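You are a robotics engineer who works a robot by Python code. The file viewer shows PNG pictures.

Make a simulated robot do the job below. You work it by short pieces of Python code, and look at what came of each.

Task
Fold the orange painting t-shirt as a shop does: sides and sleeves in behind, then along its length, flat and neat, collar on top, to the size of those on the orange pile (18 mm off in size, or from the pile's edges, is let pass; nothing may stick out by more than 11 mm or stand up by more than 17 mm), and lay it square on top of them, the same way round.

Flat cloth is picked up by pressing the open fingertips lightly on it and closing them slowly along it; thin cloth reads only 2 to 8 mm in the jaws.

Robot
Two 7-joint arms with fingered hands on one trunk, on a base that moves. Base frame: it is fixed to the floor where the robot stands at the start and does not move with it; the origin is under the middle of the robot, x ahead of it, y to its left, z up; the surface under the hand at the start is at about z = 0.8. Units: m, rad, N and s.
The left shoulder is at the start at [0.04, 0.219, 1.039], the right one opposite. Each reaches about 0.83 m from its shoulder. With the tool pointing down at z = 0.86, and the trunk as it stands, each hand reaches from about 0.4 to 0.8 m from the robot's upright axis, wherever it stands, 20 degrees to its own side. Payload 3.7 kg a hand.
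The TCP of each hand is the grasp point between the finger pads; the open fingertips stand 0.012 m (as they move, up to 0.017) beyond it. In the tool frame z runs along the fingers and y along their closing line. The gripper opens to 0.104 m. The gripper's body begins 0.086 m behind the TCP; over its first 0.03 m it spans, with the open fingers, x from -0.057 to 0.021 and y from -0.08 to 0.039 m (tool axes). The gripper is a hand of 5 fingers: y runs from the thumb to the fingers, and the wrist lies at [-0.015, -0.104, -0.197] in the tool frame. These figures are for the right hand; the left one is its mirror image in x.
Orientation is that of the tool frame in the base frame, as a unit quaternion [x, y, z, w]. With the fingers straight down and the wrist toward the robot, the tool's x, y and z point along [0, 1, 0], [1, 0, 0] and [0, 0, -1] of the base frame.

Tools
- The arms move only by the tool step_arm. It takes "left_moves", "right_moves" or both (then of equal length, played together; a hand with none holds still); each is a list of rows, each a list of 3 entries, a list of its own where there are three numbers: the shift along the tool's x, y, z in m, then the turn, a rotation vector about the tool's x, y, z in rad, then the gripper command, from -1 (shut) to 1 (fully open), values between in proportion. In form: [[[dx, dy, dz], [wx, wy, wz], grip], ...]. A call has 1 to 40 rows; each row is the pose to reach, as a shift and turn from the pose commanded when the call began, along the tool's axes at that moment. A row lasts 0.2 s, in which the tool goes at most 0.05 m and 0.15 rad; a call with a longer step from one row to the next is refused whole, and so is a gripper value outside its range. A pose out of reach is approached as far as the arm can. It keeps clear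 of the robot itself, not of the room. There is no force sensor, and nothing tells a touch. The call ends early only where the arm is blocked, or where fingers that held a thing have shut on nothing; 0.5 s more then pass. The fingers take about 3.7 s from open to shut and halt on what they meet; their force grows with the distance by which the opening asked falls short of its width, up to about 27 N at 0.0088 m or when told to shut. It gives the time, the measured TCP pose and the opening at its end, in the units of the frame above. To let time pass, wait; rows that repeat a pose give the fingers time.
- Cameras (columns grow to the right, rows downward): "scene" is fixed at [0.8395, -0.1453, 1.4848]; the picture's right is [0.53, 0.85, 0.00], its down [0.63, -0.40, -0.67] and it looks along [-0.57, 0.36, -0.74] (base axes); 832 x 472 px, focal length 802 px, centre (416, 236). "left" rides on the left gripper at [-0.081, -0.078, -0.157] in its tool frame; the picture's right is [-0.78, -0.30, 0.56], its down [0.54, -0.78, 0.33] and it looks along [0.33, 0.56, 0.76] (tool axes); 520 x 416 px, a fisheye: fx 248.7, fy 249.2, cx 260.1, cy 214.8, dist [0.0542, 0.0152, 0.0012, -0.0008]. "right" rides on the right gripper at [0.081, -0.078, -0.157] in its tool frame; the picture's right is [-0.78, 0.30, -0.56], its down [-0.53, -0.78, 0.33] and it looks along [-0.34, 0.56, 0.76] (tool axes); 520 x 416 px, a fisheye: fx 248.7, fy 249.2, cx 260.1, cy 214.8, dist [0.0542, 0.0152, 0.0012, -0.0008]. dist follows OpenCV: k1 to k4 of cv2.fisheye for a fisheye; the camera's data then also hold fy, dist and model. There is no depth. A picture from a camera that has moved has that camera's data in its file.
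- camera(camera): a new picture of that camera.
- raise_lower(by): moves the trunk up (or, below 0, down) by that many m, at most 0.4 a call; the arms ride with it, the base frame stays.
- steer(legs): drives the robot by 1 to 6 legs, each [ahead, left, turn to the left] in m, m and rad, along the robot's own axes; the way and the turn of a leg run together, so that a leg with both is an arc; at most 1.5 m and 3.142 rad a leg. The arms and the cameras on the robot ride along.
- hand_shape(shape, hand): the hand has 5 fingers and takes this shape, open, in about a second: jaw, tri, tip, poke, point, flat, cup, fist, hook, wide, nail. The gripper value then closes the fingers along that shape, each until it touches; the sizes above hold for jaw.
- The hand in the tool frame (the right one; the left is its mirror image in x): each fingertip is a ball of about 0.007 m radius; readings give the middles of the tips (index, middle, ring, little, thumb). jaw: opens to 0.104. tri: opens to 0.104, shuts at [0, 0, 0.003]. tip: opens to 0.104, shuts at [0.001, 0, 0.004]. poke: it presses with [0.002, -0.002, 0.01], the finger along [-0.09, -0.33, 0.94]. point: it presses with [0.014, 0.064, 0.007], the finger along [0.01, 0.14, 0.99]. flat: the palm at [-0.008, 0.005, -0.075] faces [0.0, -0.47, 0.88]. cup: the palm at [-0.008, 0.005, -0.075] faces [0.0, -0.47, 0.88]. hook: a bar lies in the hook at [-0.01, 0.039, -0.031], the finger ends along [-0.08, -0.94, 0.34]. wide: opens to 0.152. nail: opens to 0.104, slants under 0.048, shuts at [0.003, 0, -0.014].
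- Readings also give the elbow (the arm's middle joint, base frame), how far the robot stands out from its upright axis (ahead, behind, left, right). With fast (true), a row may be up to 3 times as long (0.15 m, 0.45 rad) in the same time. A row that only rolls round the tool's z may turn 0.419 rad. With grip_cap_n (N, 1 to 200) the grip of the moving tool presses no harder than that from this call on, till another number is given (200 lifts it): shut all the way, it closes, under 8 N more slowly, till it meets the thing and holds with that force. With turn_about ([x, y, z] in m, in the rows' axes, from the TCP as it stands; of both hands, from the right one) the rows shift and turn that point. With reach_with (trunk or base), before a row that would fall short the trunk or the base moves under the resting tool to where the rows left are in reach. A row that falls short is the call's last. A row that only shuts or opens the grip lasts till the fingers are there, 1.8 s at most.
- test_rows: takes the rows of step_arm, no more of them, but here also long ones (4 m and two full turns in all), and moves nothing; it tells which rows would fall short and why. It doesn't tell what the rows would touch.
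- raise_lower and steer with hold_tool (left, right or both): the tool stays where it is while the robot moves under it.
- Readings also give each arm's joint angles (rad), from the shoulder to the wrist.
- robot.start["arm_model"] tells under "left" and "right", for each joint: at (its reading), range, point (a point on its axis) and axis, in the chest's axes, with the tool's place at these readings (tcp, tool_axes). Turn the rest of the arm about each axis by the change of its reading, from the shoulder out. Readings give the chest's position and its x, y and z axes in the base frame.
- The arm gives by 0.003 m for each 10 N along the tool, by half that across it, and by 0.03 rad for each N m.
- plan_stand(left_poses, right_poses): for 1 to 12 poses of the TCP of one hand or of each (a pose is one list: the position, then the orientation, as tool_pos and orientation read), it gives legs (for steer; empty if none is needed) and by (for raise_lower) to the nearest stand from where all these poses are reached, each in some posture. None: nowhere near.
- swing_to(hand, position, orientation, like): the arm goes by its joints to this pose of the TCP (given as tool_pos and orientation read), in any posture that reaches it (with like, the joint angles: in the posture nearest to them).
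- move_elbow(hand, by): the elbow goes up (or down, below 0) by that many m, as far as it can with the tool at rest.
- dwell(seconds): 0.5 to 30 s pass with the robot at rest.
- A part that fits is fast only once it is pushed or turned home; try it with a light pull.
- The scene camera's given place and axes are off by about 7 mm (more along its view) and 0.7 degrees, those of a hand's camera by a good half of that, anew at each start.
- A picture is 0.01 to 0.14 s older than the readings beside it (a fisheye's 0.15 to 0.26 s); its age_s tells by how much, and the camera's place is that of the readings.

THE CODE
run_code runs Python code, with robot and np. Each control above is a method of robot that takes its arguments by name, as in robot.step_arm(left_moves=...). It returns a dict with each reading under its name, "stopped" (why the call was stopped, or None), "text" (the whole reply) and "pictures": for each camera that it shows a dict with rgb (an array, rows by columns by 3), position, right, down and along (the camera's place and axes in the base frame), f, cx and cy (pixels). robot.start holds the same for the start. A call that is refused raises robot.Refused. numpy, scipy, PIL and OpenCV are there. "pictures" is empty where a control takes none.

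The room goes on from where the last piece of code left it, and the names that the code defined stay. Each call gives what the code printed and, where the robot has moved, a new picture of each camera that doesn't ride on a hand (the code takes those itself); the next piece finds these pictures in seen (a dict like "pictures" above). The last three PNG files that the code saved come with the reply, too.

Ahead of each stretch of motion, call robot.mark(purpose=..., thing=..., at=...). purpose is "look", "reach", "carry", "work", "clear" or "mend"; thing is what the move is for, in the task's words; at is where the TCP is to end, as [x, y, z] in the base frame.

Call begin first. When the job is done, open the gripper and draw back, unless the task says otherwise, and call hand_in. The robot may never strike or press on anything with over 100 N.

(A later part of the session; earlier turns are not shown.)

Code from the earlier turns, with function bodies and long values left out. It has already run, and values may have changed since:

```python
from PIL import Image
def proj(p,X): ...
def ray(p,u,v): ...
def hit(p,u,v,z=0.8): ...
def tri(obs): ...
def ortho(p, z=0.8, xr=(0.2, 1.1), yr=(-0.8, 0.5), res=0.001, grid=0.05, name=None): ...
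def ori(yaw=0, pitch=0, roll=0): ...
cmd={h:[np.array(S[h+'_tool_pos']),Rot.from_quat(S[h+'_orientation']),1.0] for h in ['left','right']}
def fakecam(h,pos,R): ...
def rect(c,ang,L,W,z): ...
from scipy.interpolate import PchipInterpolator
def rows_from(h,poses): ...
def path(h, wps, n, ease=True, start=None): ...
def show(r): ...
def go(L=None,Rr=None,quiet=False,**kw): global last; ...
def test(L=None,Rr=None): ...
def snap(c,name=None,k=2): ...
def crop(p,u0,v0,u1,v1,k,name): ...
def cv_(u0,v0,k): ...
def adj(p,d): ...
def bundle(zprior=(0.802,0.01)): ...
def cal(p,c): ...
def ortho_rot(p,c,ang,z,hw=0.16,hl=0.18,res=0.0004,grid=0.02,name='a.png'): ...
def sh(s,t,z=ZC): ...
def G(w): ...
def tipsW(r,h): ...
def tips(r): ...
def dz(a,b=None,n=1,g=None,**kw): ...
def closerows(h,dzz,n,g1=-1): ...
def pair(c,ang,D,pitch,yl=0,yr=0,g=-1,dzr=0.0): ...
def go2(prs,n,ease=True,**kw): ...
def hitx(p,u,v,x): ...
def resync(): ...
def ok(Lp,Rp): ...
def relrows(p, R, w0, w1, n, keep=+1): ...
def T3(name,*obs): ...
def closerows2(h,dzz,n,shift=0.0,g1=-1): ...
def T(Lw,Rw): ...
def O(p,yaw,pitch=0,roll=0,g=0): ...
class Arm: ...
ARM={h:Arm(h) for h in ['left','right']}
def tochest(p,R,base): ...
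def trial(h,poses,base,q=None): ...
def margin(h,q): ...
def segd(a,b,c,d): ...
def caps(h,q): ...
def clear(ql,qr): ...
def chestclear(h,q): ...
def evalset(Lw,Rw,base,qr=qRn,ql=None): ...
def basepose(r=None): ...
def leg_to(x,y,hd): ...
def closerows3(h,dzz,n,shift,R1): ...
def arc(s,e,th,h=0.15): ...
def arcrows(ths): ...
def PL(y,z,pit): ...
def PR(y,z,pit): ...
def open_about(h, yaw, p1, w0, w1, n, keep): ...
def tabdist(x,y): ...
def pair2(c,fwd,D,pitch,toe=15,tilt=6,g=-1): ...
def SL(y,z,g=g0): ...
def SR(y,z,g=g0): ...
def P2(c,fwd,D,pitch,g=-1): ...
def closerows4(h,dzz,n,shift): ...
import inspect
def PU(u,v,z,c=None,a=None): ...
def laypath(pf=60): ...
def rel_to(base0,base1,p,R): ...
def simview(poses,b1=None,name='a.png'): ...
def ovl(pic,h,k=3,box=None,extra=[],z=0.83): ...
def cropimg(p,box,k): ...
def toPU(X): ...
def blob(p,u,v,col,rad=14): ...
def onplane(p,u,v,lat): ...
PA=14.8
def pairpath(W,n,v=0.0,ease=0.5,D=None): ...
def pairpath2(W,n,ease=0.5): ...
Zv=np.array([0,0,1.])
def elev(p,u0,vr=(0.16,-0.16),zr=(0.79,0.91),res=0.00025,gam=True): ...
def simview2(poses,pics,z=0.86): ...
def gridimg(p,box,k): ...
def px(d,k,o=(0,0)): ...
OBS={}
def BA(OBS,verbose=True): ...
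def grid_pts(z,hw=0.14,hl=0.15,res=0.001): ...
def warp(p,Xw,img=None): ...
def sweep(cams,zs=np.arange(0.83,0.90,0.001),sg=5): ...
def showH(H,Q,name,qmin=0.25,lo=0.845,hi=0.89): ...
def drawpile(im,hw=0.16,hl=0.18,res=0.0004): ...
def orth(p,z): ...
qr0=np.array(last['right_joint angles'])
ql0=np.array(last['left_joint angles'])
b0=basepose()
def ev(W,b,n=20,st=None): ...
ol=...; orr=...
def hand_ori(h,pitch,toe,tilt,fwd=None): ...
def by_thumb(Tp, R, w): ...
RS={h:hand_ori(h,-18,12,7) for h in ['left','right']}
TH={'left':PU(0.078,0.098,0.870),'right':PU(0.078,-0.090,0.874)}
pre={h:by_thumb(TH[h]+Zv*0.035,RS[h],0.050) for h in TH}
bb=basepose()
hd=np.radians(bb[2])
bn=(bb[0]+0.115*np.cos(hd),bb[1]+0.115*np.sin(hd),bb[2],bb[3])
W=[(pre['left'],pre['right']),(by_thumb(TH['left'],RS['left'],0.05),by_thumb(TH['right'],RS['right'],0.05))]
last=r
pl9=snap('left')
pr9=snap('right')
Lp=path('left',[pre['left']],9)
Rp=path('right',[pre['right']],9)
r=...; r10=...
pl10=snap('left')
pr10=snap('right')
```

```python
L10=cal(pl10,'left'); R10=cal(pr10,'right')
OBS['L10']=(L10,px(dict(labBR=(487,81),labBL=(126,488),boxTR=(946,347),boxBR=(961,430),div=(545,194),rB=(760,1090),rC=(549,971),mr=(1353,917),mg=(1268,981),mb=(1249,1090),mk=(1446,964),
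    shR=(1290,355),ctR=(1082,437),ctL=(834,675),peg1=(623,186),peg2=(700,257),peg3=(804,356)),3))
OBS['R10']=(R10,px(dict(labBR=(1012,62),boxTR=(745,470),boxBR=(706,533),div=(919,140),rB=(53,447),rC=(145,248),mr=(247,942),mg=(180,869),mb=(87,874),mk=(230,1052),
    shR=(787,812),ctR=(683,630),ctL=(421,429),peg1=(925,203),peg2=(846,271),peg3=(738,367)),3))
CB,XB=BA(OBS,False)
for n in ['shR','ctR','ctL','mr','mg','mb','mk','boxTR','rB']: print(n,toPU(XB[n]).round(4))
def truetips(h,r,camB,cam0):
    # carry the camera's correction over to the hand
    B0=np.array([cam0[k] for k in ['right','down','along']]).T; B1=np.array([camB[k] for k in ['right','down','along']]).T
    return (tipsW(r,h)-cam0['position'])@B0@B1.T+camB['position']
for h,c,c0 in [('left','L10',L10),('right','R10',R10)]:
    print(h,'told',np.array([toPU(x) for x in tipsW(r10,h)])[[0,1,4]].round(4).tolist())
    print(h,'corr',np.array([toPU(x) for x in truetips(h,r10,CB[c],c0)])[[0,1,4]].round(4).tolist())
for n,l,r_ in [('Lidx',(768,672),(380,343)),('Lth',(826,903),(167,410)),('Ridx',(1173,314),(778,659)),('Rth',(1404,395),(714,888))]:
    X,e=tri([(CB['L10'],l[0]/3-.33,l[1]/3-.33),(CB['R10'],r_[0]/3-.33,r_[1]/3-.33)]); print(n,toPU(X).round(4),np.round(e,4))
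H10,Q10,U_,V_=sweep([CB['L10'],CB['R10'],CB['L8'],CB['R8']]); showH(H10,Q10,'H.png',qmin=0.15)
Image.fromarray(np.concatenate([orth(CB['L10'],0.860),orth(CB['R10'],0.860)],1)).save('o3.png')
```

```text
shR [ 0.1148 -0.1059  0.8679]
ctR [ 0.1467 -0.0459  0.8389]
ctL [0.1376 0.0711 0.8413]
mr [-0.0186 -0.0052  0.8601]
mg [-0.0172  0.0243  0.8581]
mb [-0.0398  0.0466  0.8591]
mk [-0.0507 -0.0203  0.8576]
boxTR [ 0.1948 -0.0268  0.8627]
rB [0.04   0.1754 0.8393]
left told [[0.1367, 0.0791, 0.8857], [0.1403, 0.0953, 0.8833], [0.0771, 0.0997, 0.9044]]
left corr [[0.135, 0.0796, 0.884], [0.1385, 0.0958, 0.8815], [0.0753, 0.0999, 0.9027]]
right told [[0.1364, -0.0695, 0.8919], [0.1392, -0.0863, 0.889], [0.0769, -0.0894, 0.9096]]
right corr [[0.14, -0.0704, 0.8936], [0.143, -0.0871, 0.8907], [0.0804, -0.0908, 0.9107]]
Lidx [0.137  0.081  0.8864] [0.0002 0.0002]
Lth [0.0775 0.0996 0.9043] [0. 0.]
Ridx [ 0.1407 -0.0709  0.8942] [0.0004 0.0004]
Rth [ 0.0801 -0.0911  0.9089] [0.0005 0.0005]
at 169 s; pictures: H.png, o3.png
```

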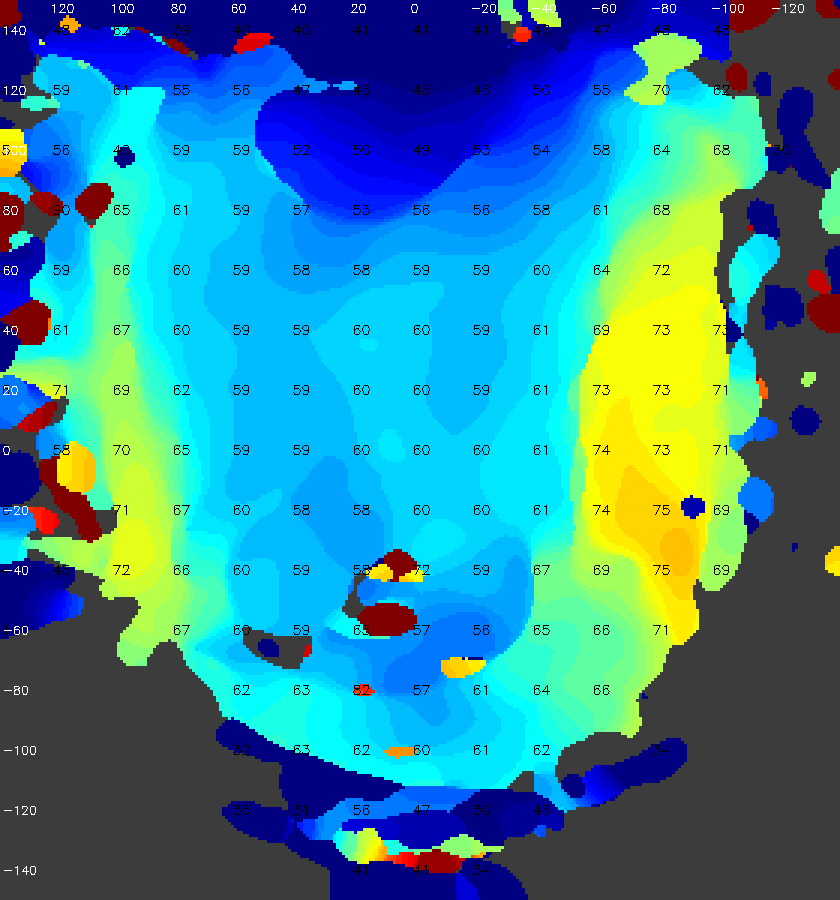

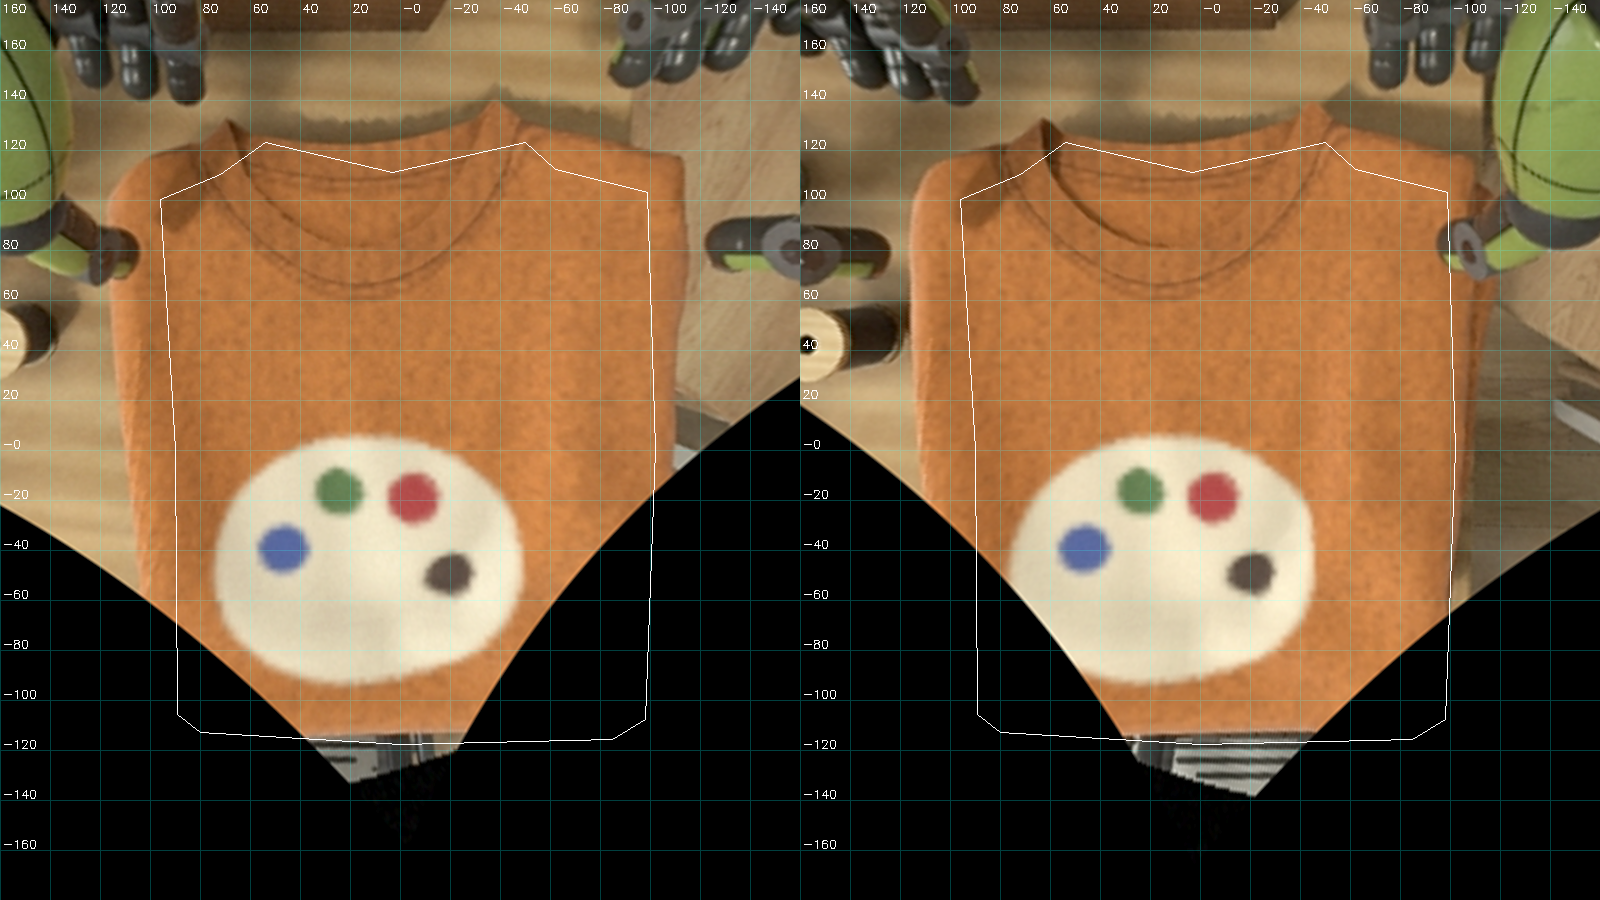

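```python
TH={'left':PU(0.083,0.101,0.868),'right':PU(0.078,-0.089,0.871)}
rows={}
for h in TH:
    out=path(h,[by_thumb(TH[h],RS[h],0.050)],4)
    for w,dz in [(0.044,0),(0.038,0),(0.032,0.001),(0.026,0.002),(0.020,0.004),(0.014,0.006),(0.008,0.007),(0.002,0.008)]:
        out.append(by_thumb(TH[h]+Zv*dz,RS[h],w))
    p,R,_=out[-1]; out+=[(p,R,-1)]
    rows[h]=out
if ok(rows['left'],rows['right']):
    r=go(rows['left'],rows['right'])
pl11=snap('left'); pr11=snap('right')
Image.fromarray(np.concatenate([cropimg(pl11,(190,40,520,360),3),cropimg(pr11,(0,40,330,360),3)],1)).save('z1.png')
for h in ['left','right']: print(h,np.array([toPU(x) for x in tipsW(last,h)]).round(4))
```

```text
left [ 0.5723 -0.4419  0.8755] err [ 0.0003 -0.0001 -0.0005] [-0.    -0.001 -0.   ] w 0.0 elbow [0.2631, -0.2518, 1.096]
right [ 0.6155 -0.6241  0.8789] err [ 0.0006 -0.0001 -0.0001] [-0.003 -0.001  0.003] w 0.0 elbow [0.4221, -0.9249, 1.0409]
t 172.6 stopped None chest [0.0271, -0.6649, 1.105]
left [[0.0904 0.0908 0.8728]
 [0.0947 0.1053 0.8682]
 [0.0966 0.1263 0.8694]
 [0.1048 0.1414 0.879 ]
 [0.0901 0.0997 0.8728]]
right [[ 0.0886 -0.0803  0.8733]
 [ 0.0883 -0.096   0.8718]
 [ 0.0918 -0.1154  0.8737]
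 [ 0.0994 -0.1291  0.8822]
 [ 0.0809 -0.0875  0.8781]]
at 173 s; pictures: scene, z1.png
```

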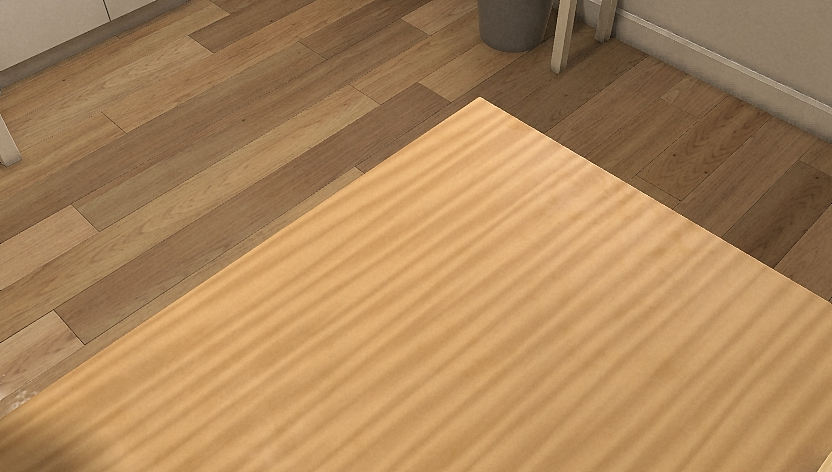

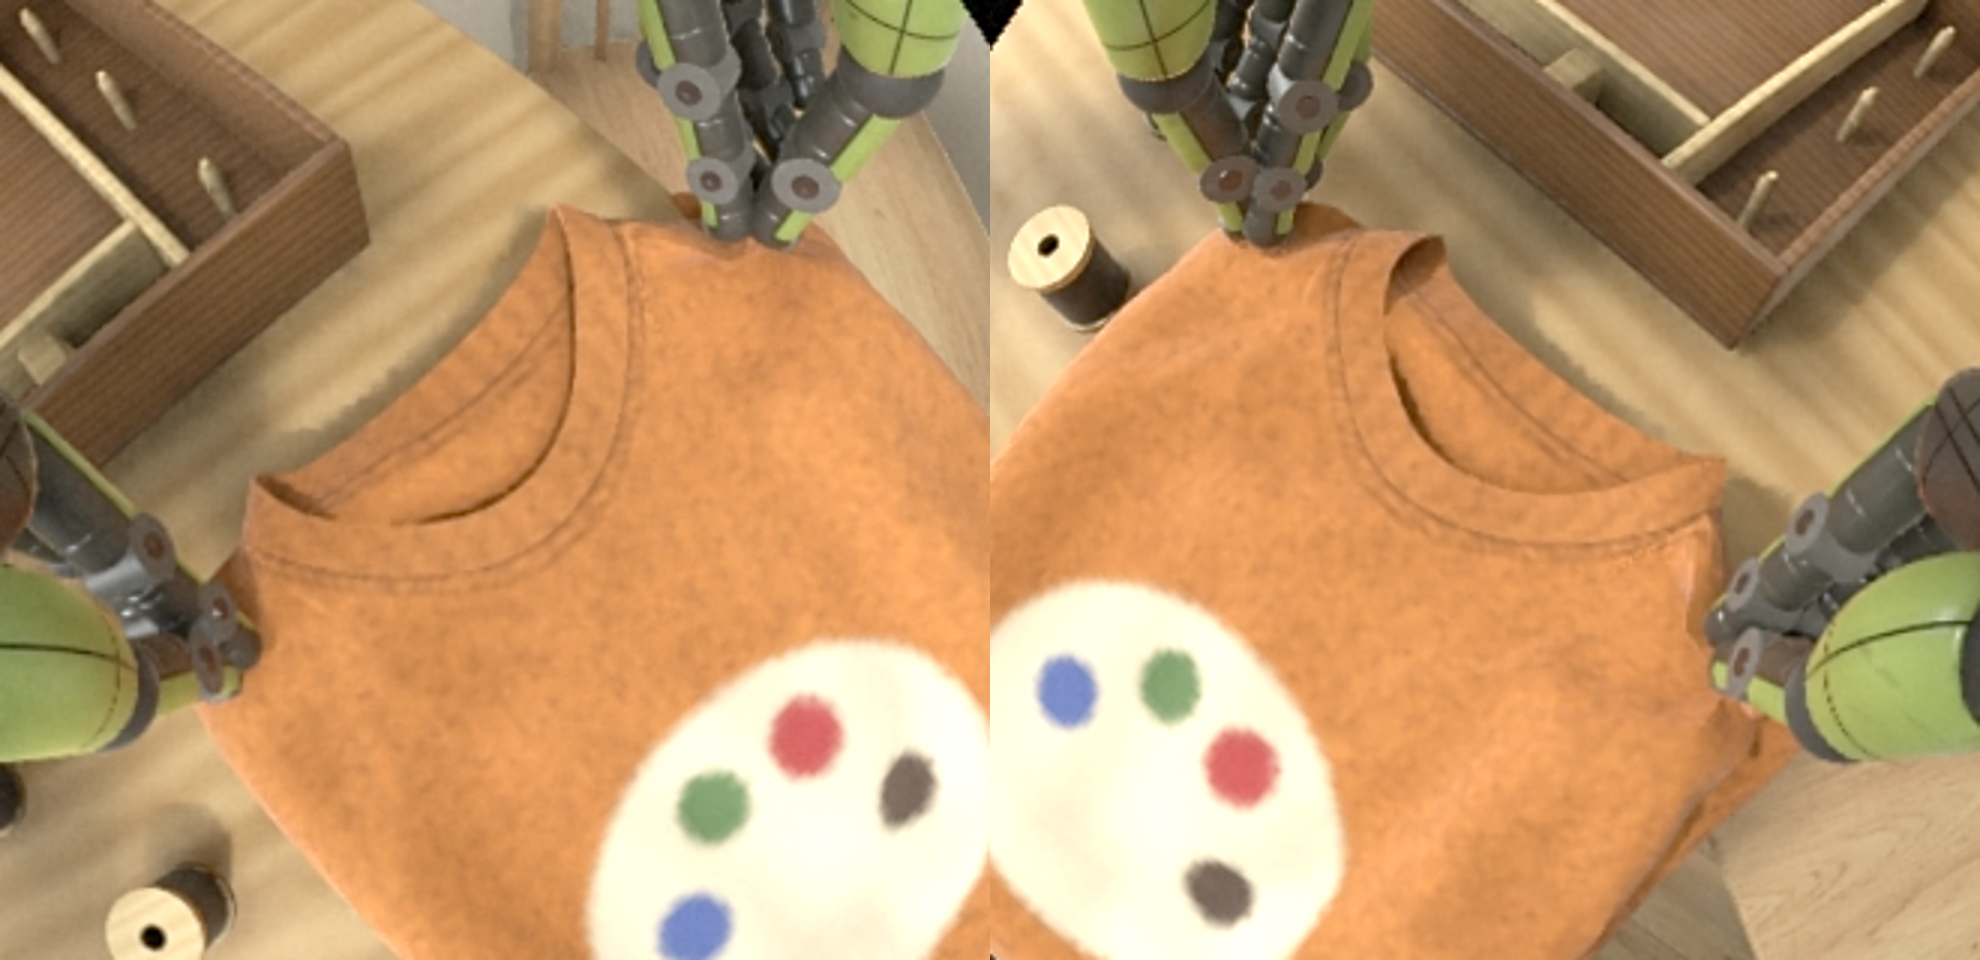

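```python
def carry_cal(pic,h,ref,ref0):
    # apply the correction found for a nearby picture of the same camera
    c=cal(pic,h); B0=np.array([ref0[k] for k in ['right','down','along']]).T; B1=np.array([ref[k] for k in ['right','down','along']]).T
    Rr=B1@B0.T; q=dict(c); q['position']=ref['position']+Rr@(c['position']-ref0['position'])
    for k in ['right','down','along']: q[k]=Rr@c[k]
    return q
L11=carry_cal(pl11,'left',CB['L10'],L10); R11=carry_cal(pr11,'right',CB['R10'],R10)
Image.fromarray(np.concatenate([cropimg(pl11,(370,80,490,170),8),cropimg(pr11,(40,80,160,170),8)],1)).save('z1.png')
H11,Q11,U_,V_=sweep([L11,R11],zs=np.arange(0.83,0.905,0.001),sg=4); showH(H11,Q11,'H.png',qmin=0.25)
Image.fromarray(np.concatenate([orth(L11,0.862),orth(R11,0.862)],1)).save('o3.png')
```

```text
at 173 s; pictures: z1.png, H.png, o3.png
```

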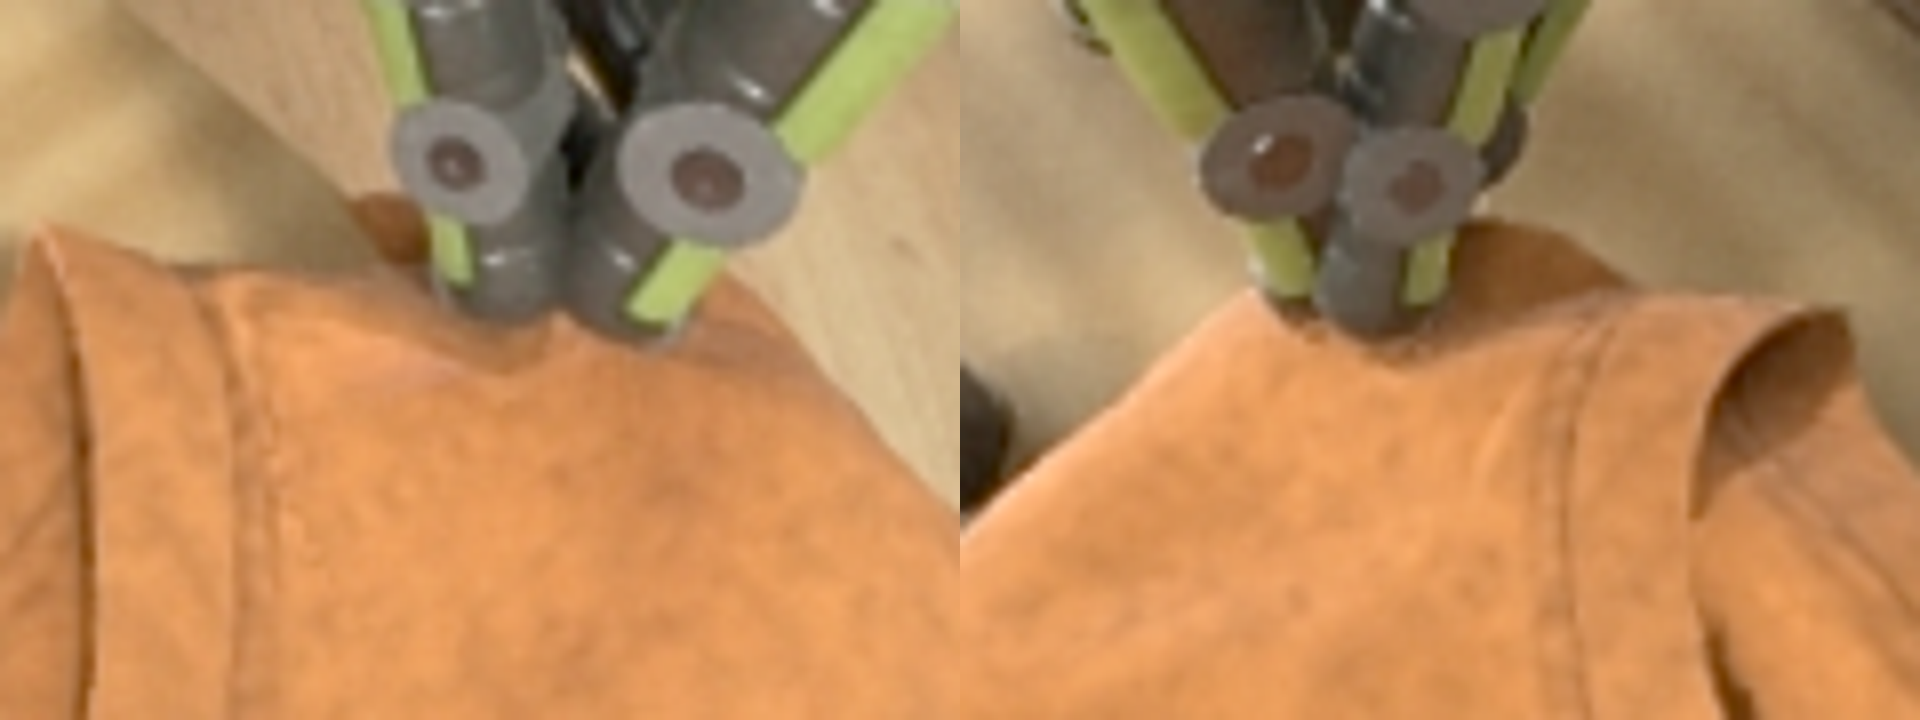

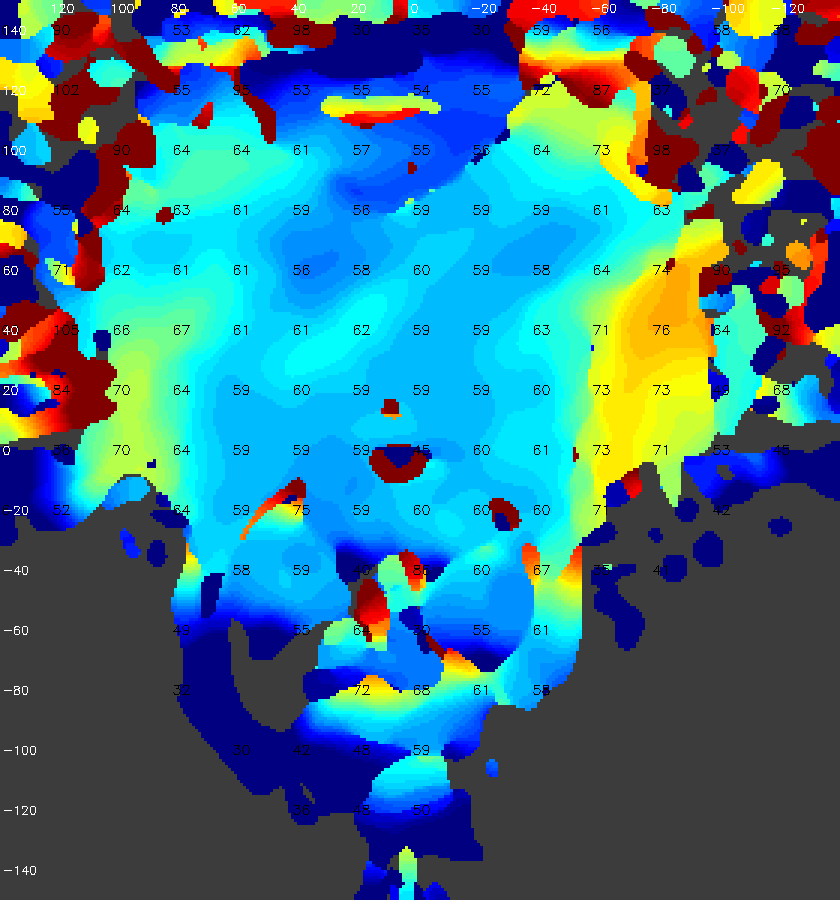

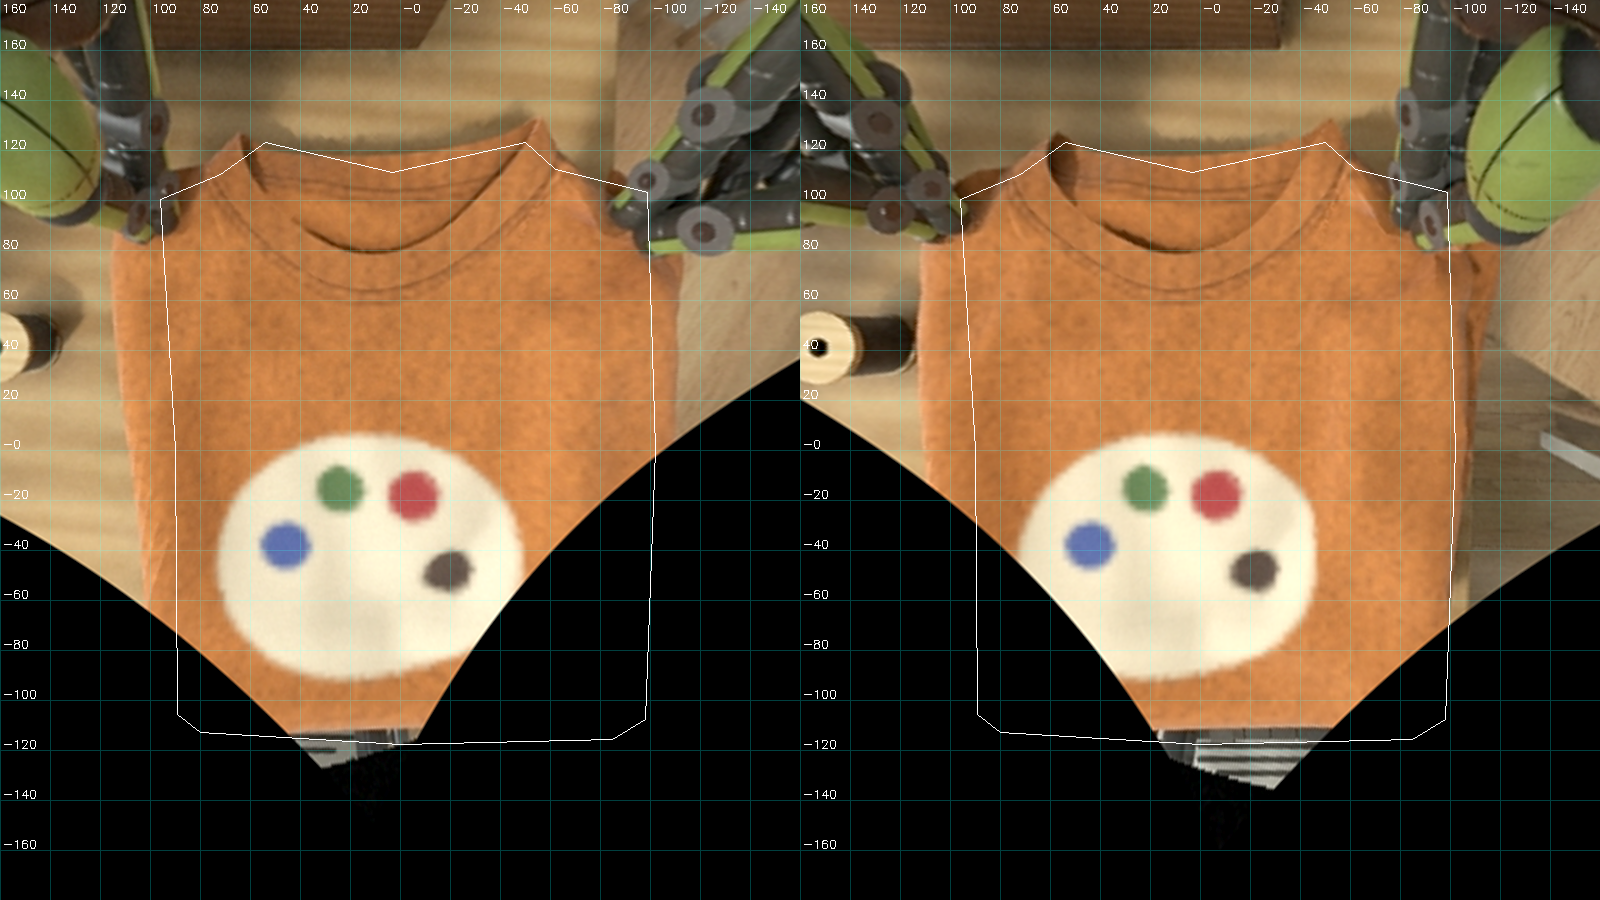

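```python
RS2={h:hand_ori(h,-8,12,7) for h in ['left','right']}
TH2={'left':PU(0.066,0.100,0.893),'right':PU(0.062,-0.088,0.896)}
rows={}
for h in TH2:
    p,R,_=cmd[h]
    rows[h]=path(h,[(p+Zv*0.008,R,G(0.012)),by_thumb(TH2[h],RS2[h],0.056)],10)
if ok(rows['left'],rows['right']):
    r=go(rows['left'],rows['right'])
pl12=snap('left'); pr12=snap('right')
L12=carry_cal(pl12,'left',CB['L10'],L10); R12=carry_cal(pr12,'right',CB['R10'],R10)
Image.fromarray(np.concatenate([cropimg(pl12,(190,40,520,360),3),cropimg(pr12,(0,40,330,360),3)],1)).save('z1.png')
H12,Q12,U_,V_=sweep([L12,R12],zs=np.arange(0.83,0.905,0.001),sg=4); showH(H12,Q12,'H.png',qmin=0.25)
Image.fromarray(np.concatenate([orth(L12,0.862),orth(R12,0.862)],1)).save('o3.png')
```

```text
left [ 0.5829 -0.4456  0.8916] err [0.0004 0.0003 0.0001] [ 0.    -0.005 -0.001] w 0.0545 elbow [0.2531, -0.24, 1.1049]
right [ 0.6228 -0.6155  0.8945] err [-0.0002 -0.0004 -0.    ] [ 0.003 -0.004  0.004] w 0.0548 elbow [0.4199, -0.94, 1.0451]
t 177.5 stopped None chest [0.0268, -0.6648, 1.1034]
at 178 s; pictures: scene, z1.png, H.png, o3.png
```

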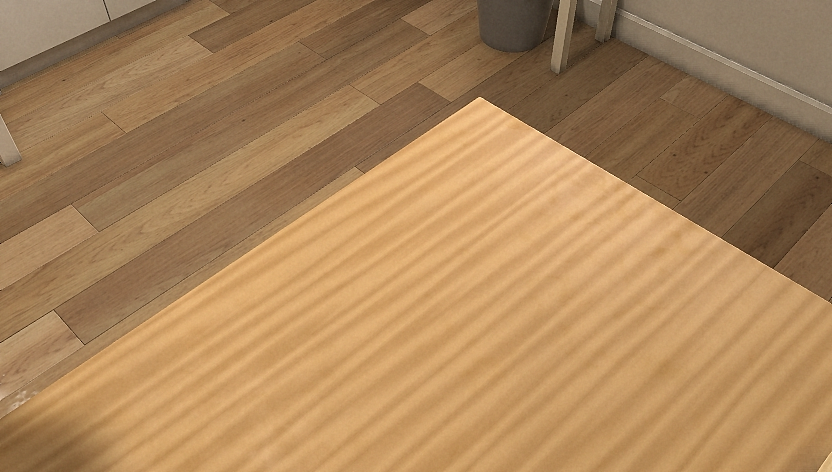

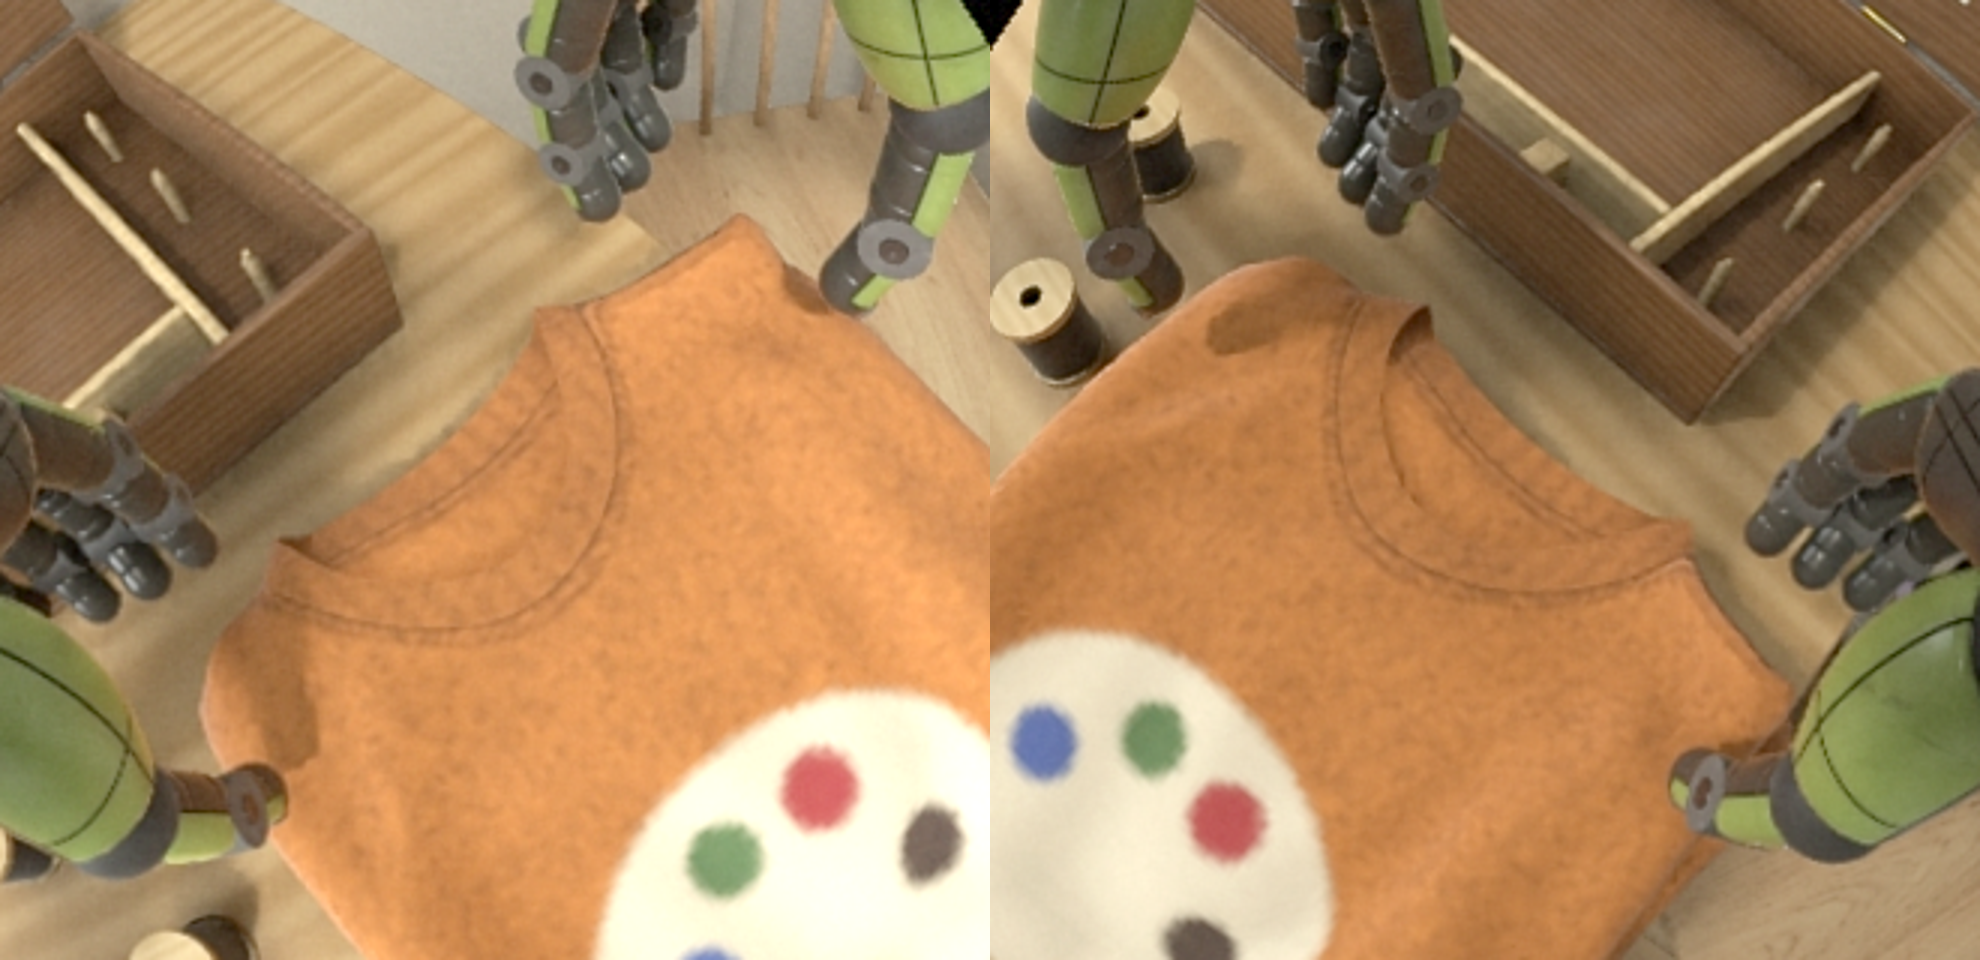

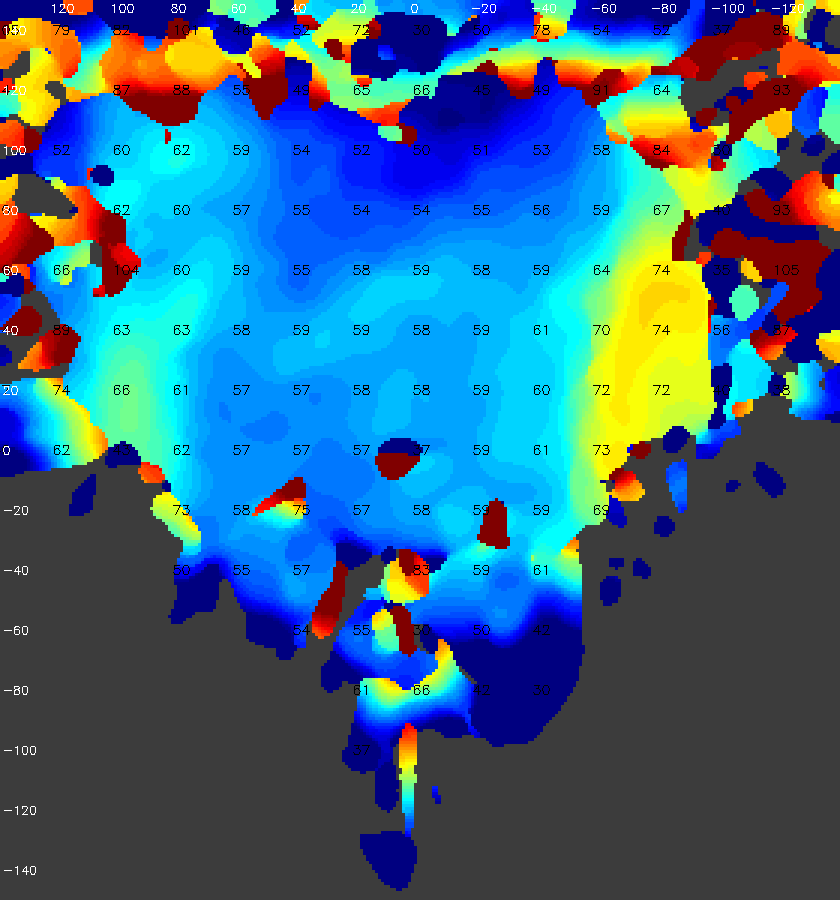

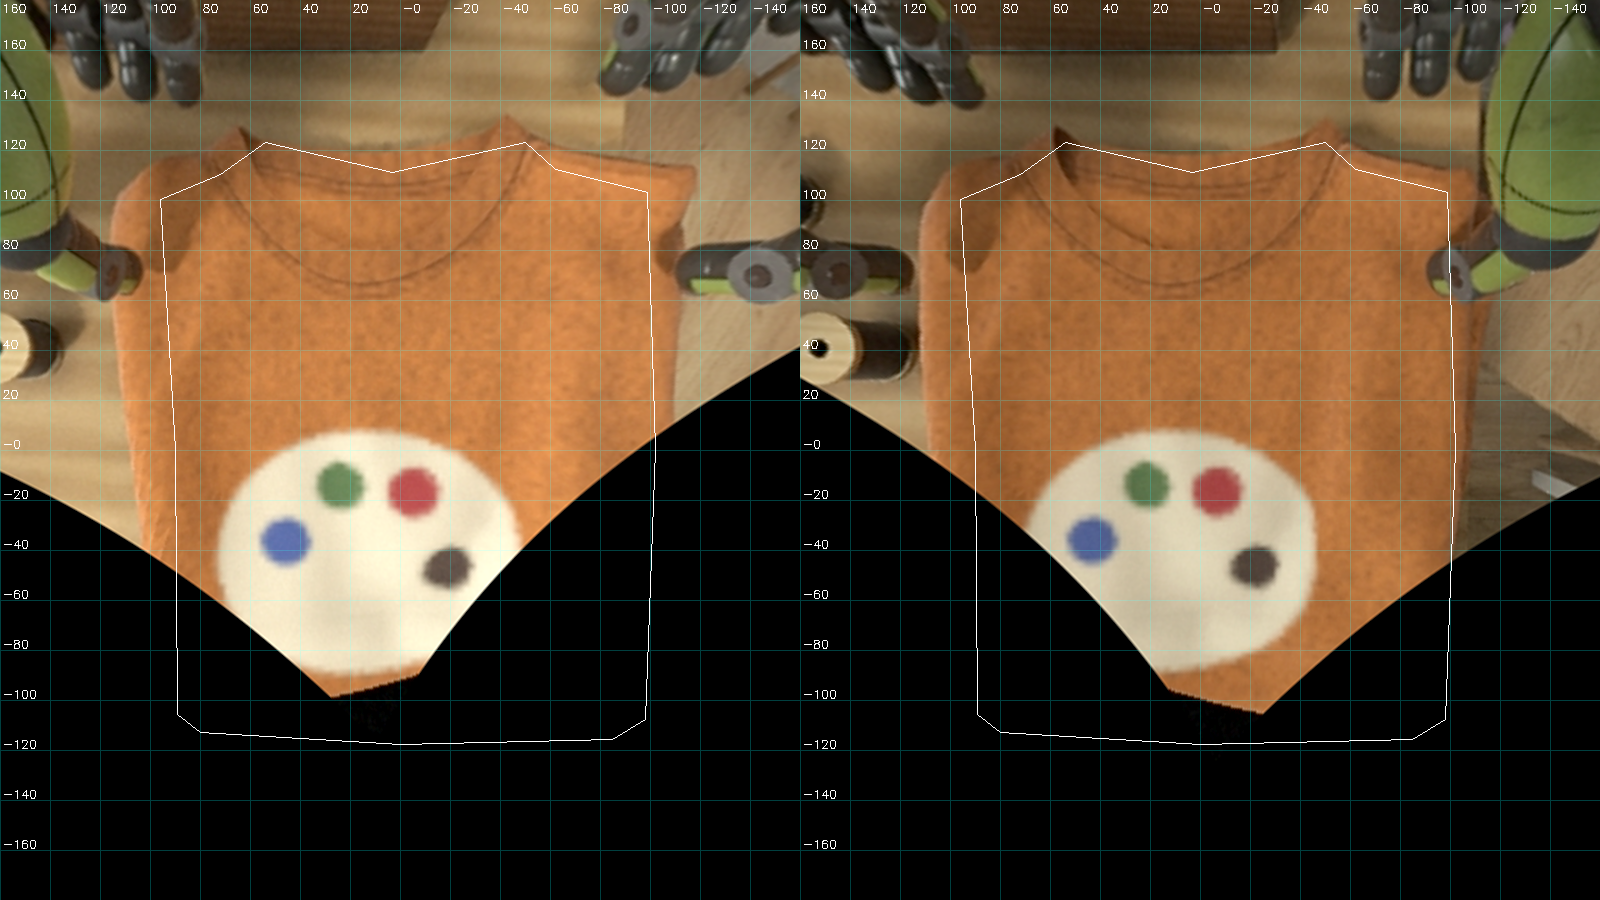

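```python
def by_two(Tp,Fz,h,w,toe,tilt):
    # thumb tip at Tp, finger tips at height Fz: the pitch follows
    pitch=np.degrees(np.arcsin(np.clip((Fz-Tp[2])/(w+0.015),-0.5,0.5)))
    return pitch
RS2={h:hand_ori(h,-8,12,7) for h in ['left','right']}
TH={'left':PU(0.068,0.100,0.8595),'right':PU(0.064,-0.087,0.8635)}
rows={}
for h in TH:
    out=path(h,[by_thumb(TH[h],RS2[h],0.056)],4)
    for w,dz in [(0.050,0),(0.044,0.001),(0.038,0.002),(0.032,0.0025),(0.026,0.0025),(0.020,0.002),(0.014,0.001),(0.008,0.0005),(0.002,0.0)]:
        out.append(by_thumb(TH[h]+Zv*dz,RS2[h],w))
    p,R,_=out[-1]; out+=[(p,R,-1)]
    rows[h]=out
    print(h,[toPU(o[0]+o[1].apply([0,(o[2]+1)/2*0.104/2+0.007,0.004]))[[0,2]].round(3).tolist() for o in out[3:]])
if ok(rows['left'],rows['right']):
    r=go(rows['left'],rows['right'])
pl13=snap('left'); pr13=snap('right')
Image.fromarray(np.concatenate([cropimg(pl13,(190,40,520,360),3),cropimg(pr13,(0,40,330,360),3)],1)).save('z1.png')
for h in ['left','right']: print(h,np.array([toPU(x) for x in tipsW(last,h)]).round(4))
```

```text
left [[0.136, 0.85], [0.13, 0.851], [0.125, 0.853], [0.119, 0.854], [0.113, 0.855], [0.107, 0.856], [0.101, 0.856], [0.095, 0.856], [0.09, 0.856], [0.084, 0.856], [0.083, 0.856]]
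right [[0.132, 0.854], [0.126, 0.855], [0.121, 0.857], [0.115, 0.858], [0.109, 0.859], [0.103, 0.86], [0.097, 0.86], [0.091, 0.86], [0.086, 0.86], [0.08, 0.86], [0.079, 0.86]]
left [ 0.5579 -0.4468  0.8616] err [ 0.0003 -0.0001  0.0006] [ 0.    -0.005 -0.001] w 0.0053 elbow [0.241, -0.2261, 1.0968]
right [ 0.601  -0.6258  0.8653] err [ 0.0003 -0.0001  0.0003] [ 0.003 -0.004  0.004] w 0.0079 elbow [0.4111, -0.9601, 1.0281]
t 181.1 stopped None chest [0.0268, -0.6647, 1.102]
left [[0.0863 0.0874 0.8566]
 [0.0873 0.1069 0.8561]
 [0.0869 0.1254 0.8573]
 [0.0937 0.1404 0.8657]
 [0.0772 0.095  0.8634]]
right [[ 0.0808 -0.0742  0.8608]
 [ 0.0832 -0.0944  0.8606]
 [ 0.0845 -0.1113  0.8604]
 [ 0.0913 -0.1271  0.8691]
 [ 0.071  -0.0839  0.8674]]
at 181 s; pictures: scene, z1.png
```

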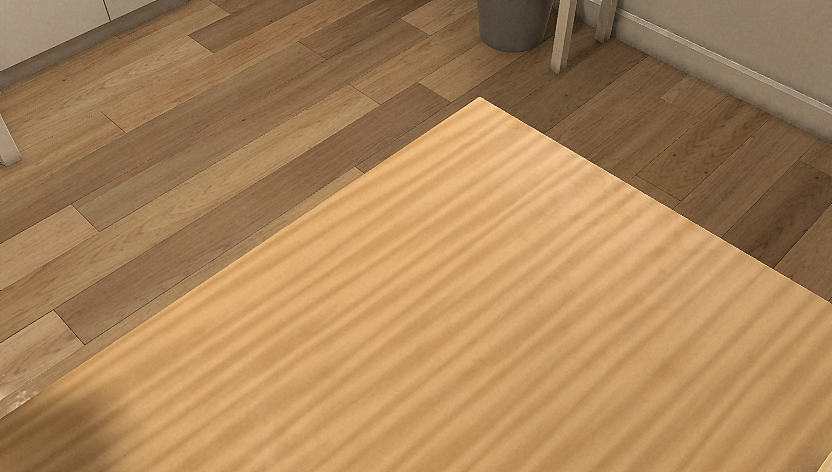

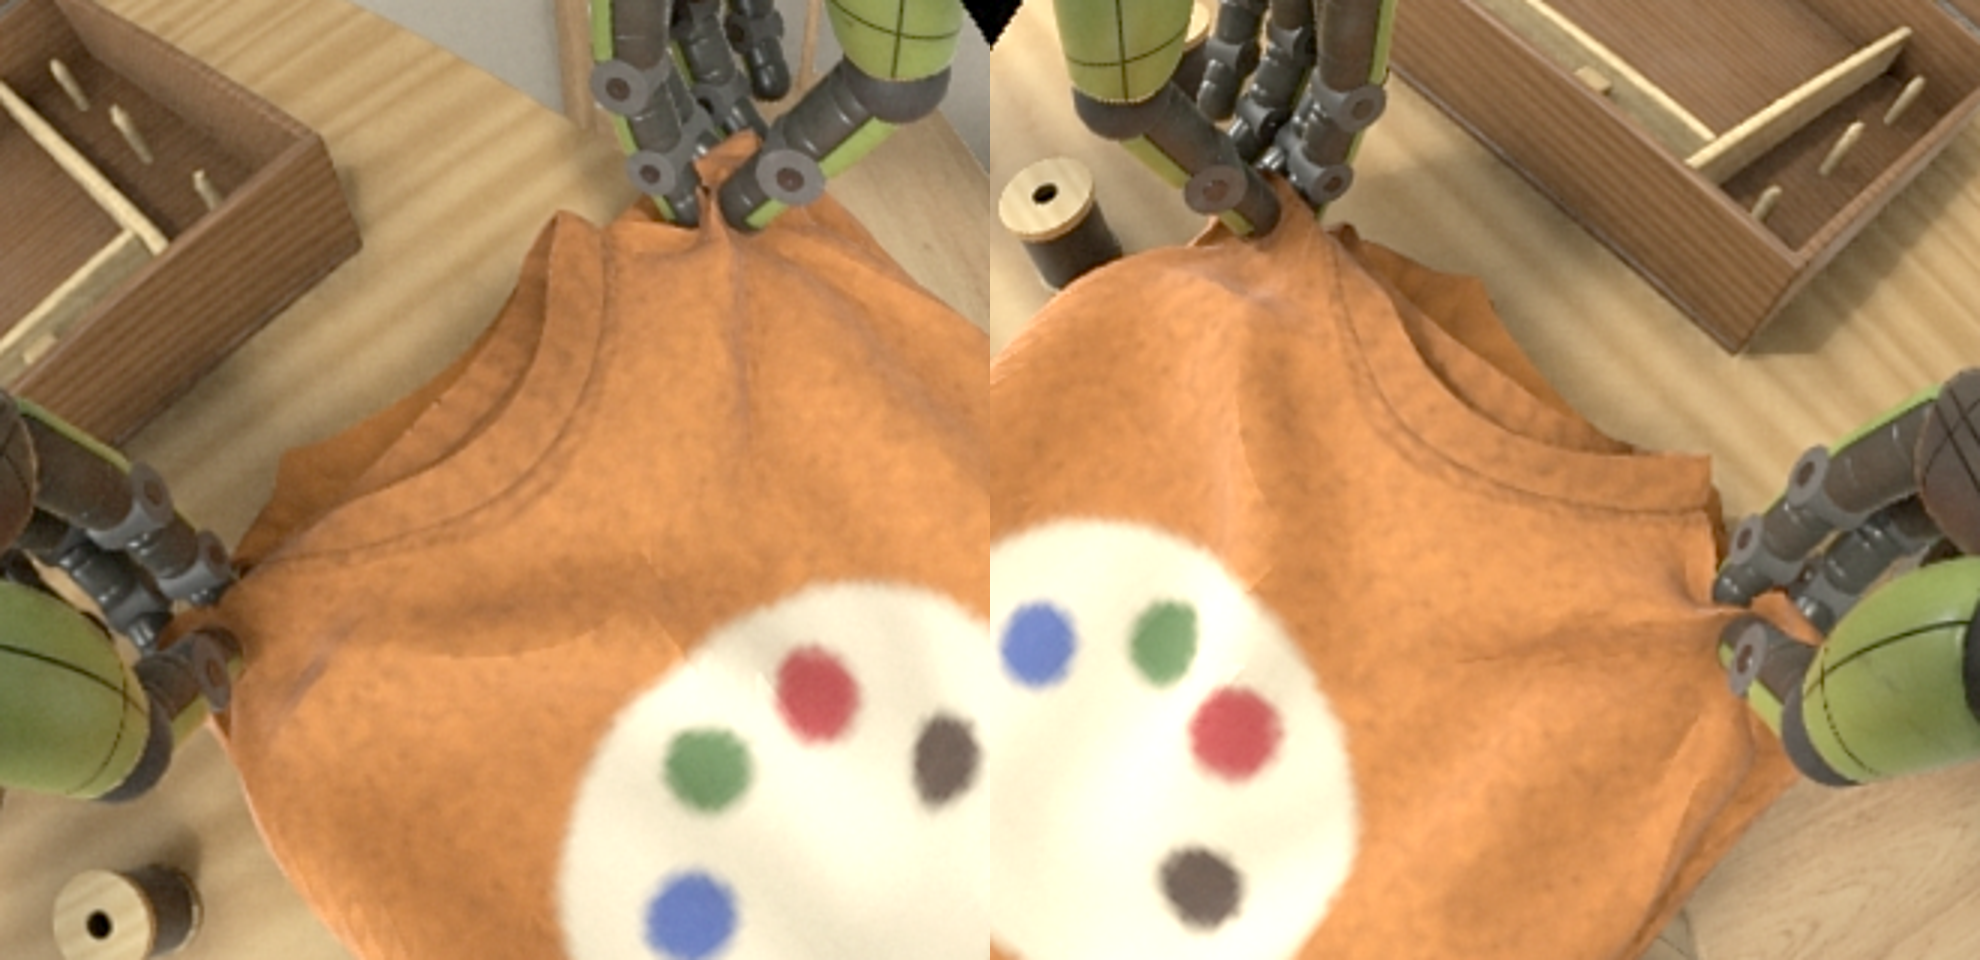

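```python
vL=toPU(cmd['left'][0])[1]; vR=toPU(cmd['right'][0])[1]; print(vL,vR,toPU(cmd['left'][0]),toPU(cmd['right'][0]))
def pair_rows(W,n,toe=12,tilt=7,ease=0.5,c=None,a=None,g=-1):
    # W rows: u, v(centre), z, pitch, D
    W=np.array(W,float); d=np.linalg.norm(np.diff(W[:,:3],axis=0),axis=1)+np.abs(np.diff(W[:,3]))*0.003+np.abs(np.diff(W[:,4]))+1e-4
    s=np.r_[0,np.cumsum(d)]/d.sum(); t=np.arange(1,n+1)/n; t=(1-ease)*t+ease*t*t*(3-2*t)
    F=PchipInterpolator(s,W)(t)
    PP=[pair2(PU(x[0],x[1],x[2],c,a),PA if a is None else a,x[4],x[3],toe,tilt,g) for x in F]
    return [p[0] for p in PP],[p[1] for p in PP]
DS=vL-vR; vc=(vL+vR)/2
robot.mark(purpose='mend',thing='the t-shirt',at=[float(x) for x in PU(-0.03,vc,1.04)])
Lp,Rp=pair_rows([(0.073,vc,0.863,-8,DS),(0.068,vc,0.91,-6,DS),(0.035,vc,0.98,2,DS),(-0.03,vc,1.045,10,DS)],11)
if ok(Lp,Rp):
    r=go(Lp,Rp)
pl14=snap('left'); pr14=snap('right')
Image.fromarray(np.concatenate([cropimg(pl14,(150,20,520,416),3),cropimg(pr14,(0,20,370,416),3)],1)).save('z1.png')
```

```text
0.09855059679539244 -0.08555059679539236 [0.07660865 0.0985506  0.86101337] [ 0.07260865 -0.0855506   0.86501337]
left [ 0.4546 -0.4736  1.0445] err [ 0.0001  0.0003 -0.0005] [ 0.005 -0.004 -0.002] w 0.0036 elbow [0.183, -0.1883, 1.1781]
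right [ 0.5011 -0.6515  1.0452] err [-0.0004  0.0004  0.0002] [-0.005 -0.004  0.001] w 0.0 elbow [0.3999, -1.0112, 1.0971]
t 184.2 stopped None chest [0.0253, -0.6652, 1.1019]
at 185 s; pictures: scene
```

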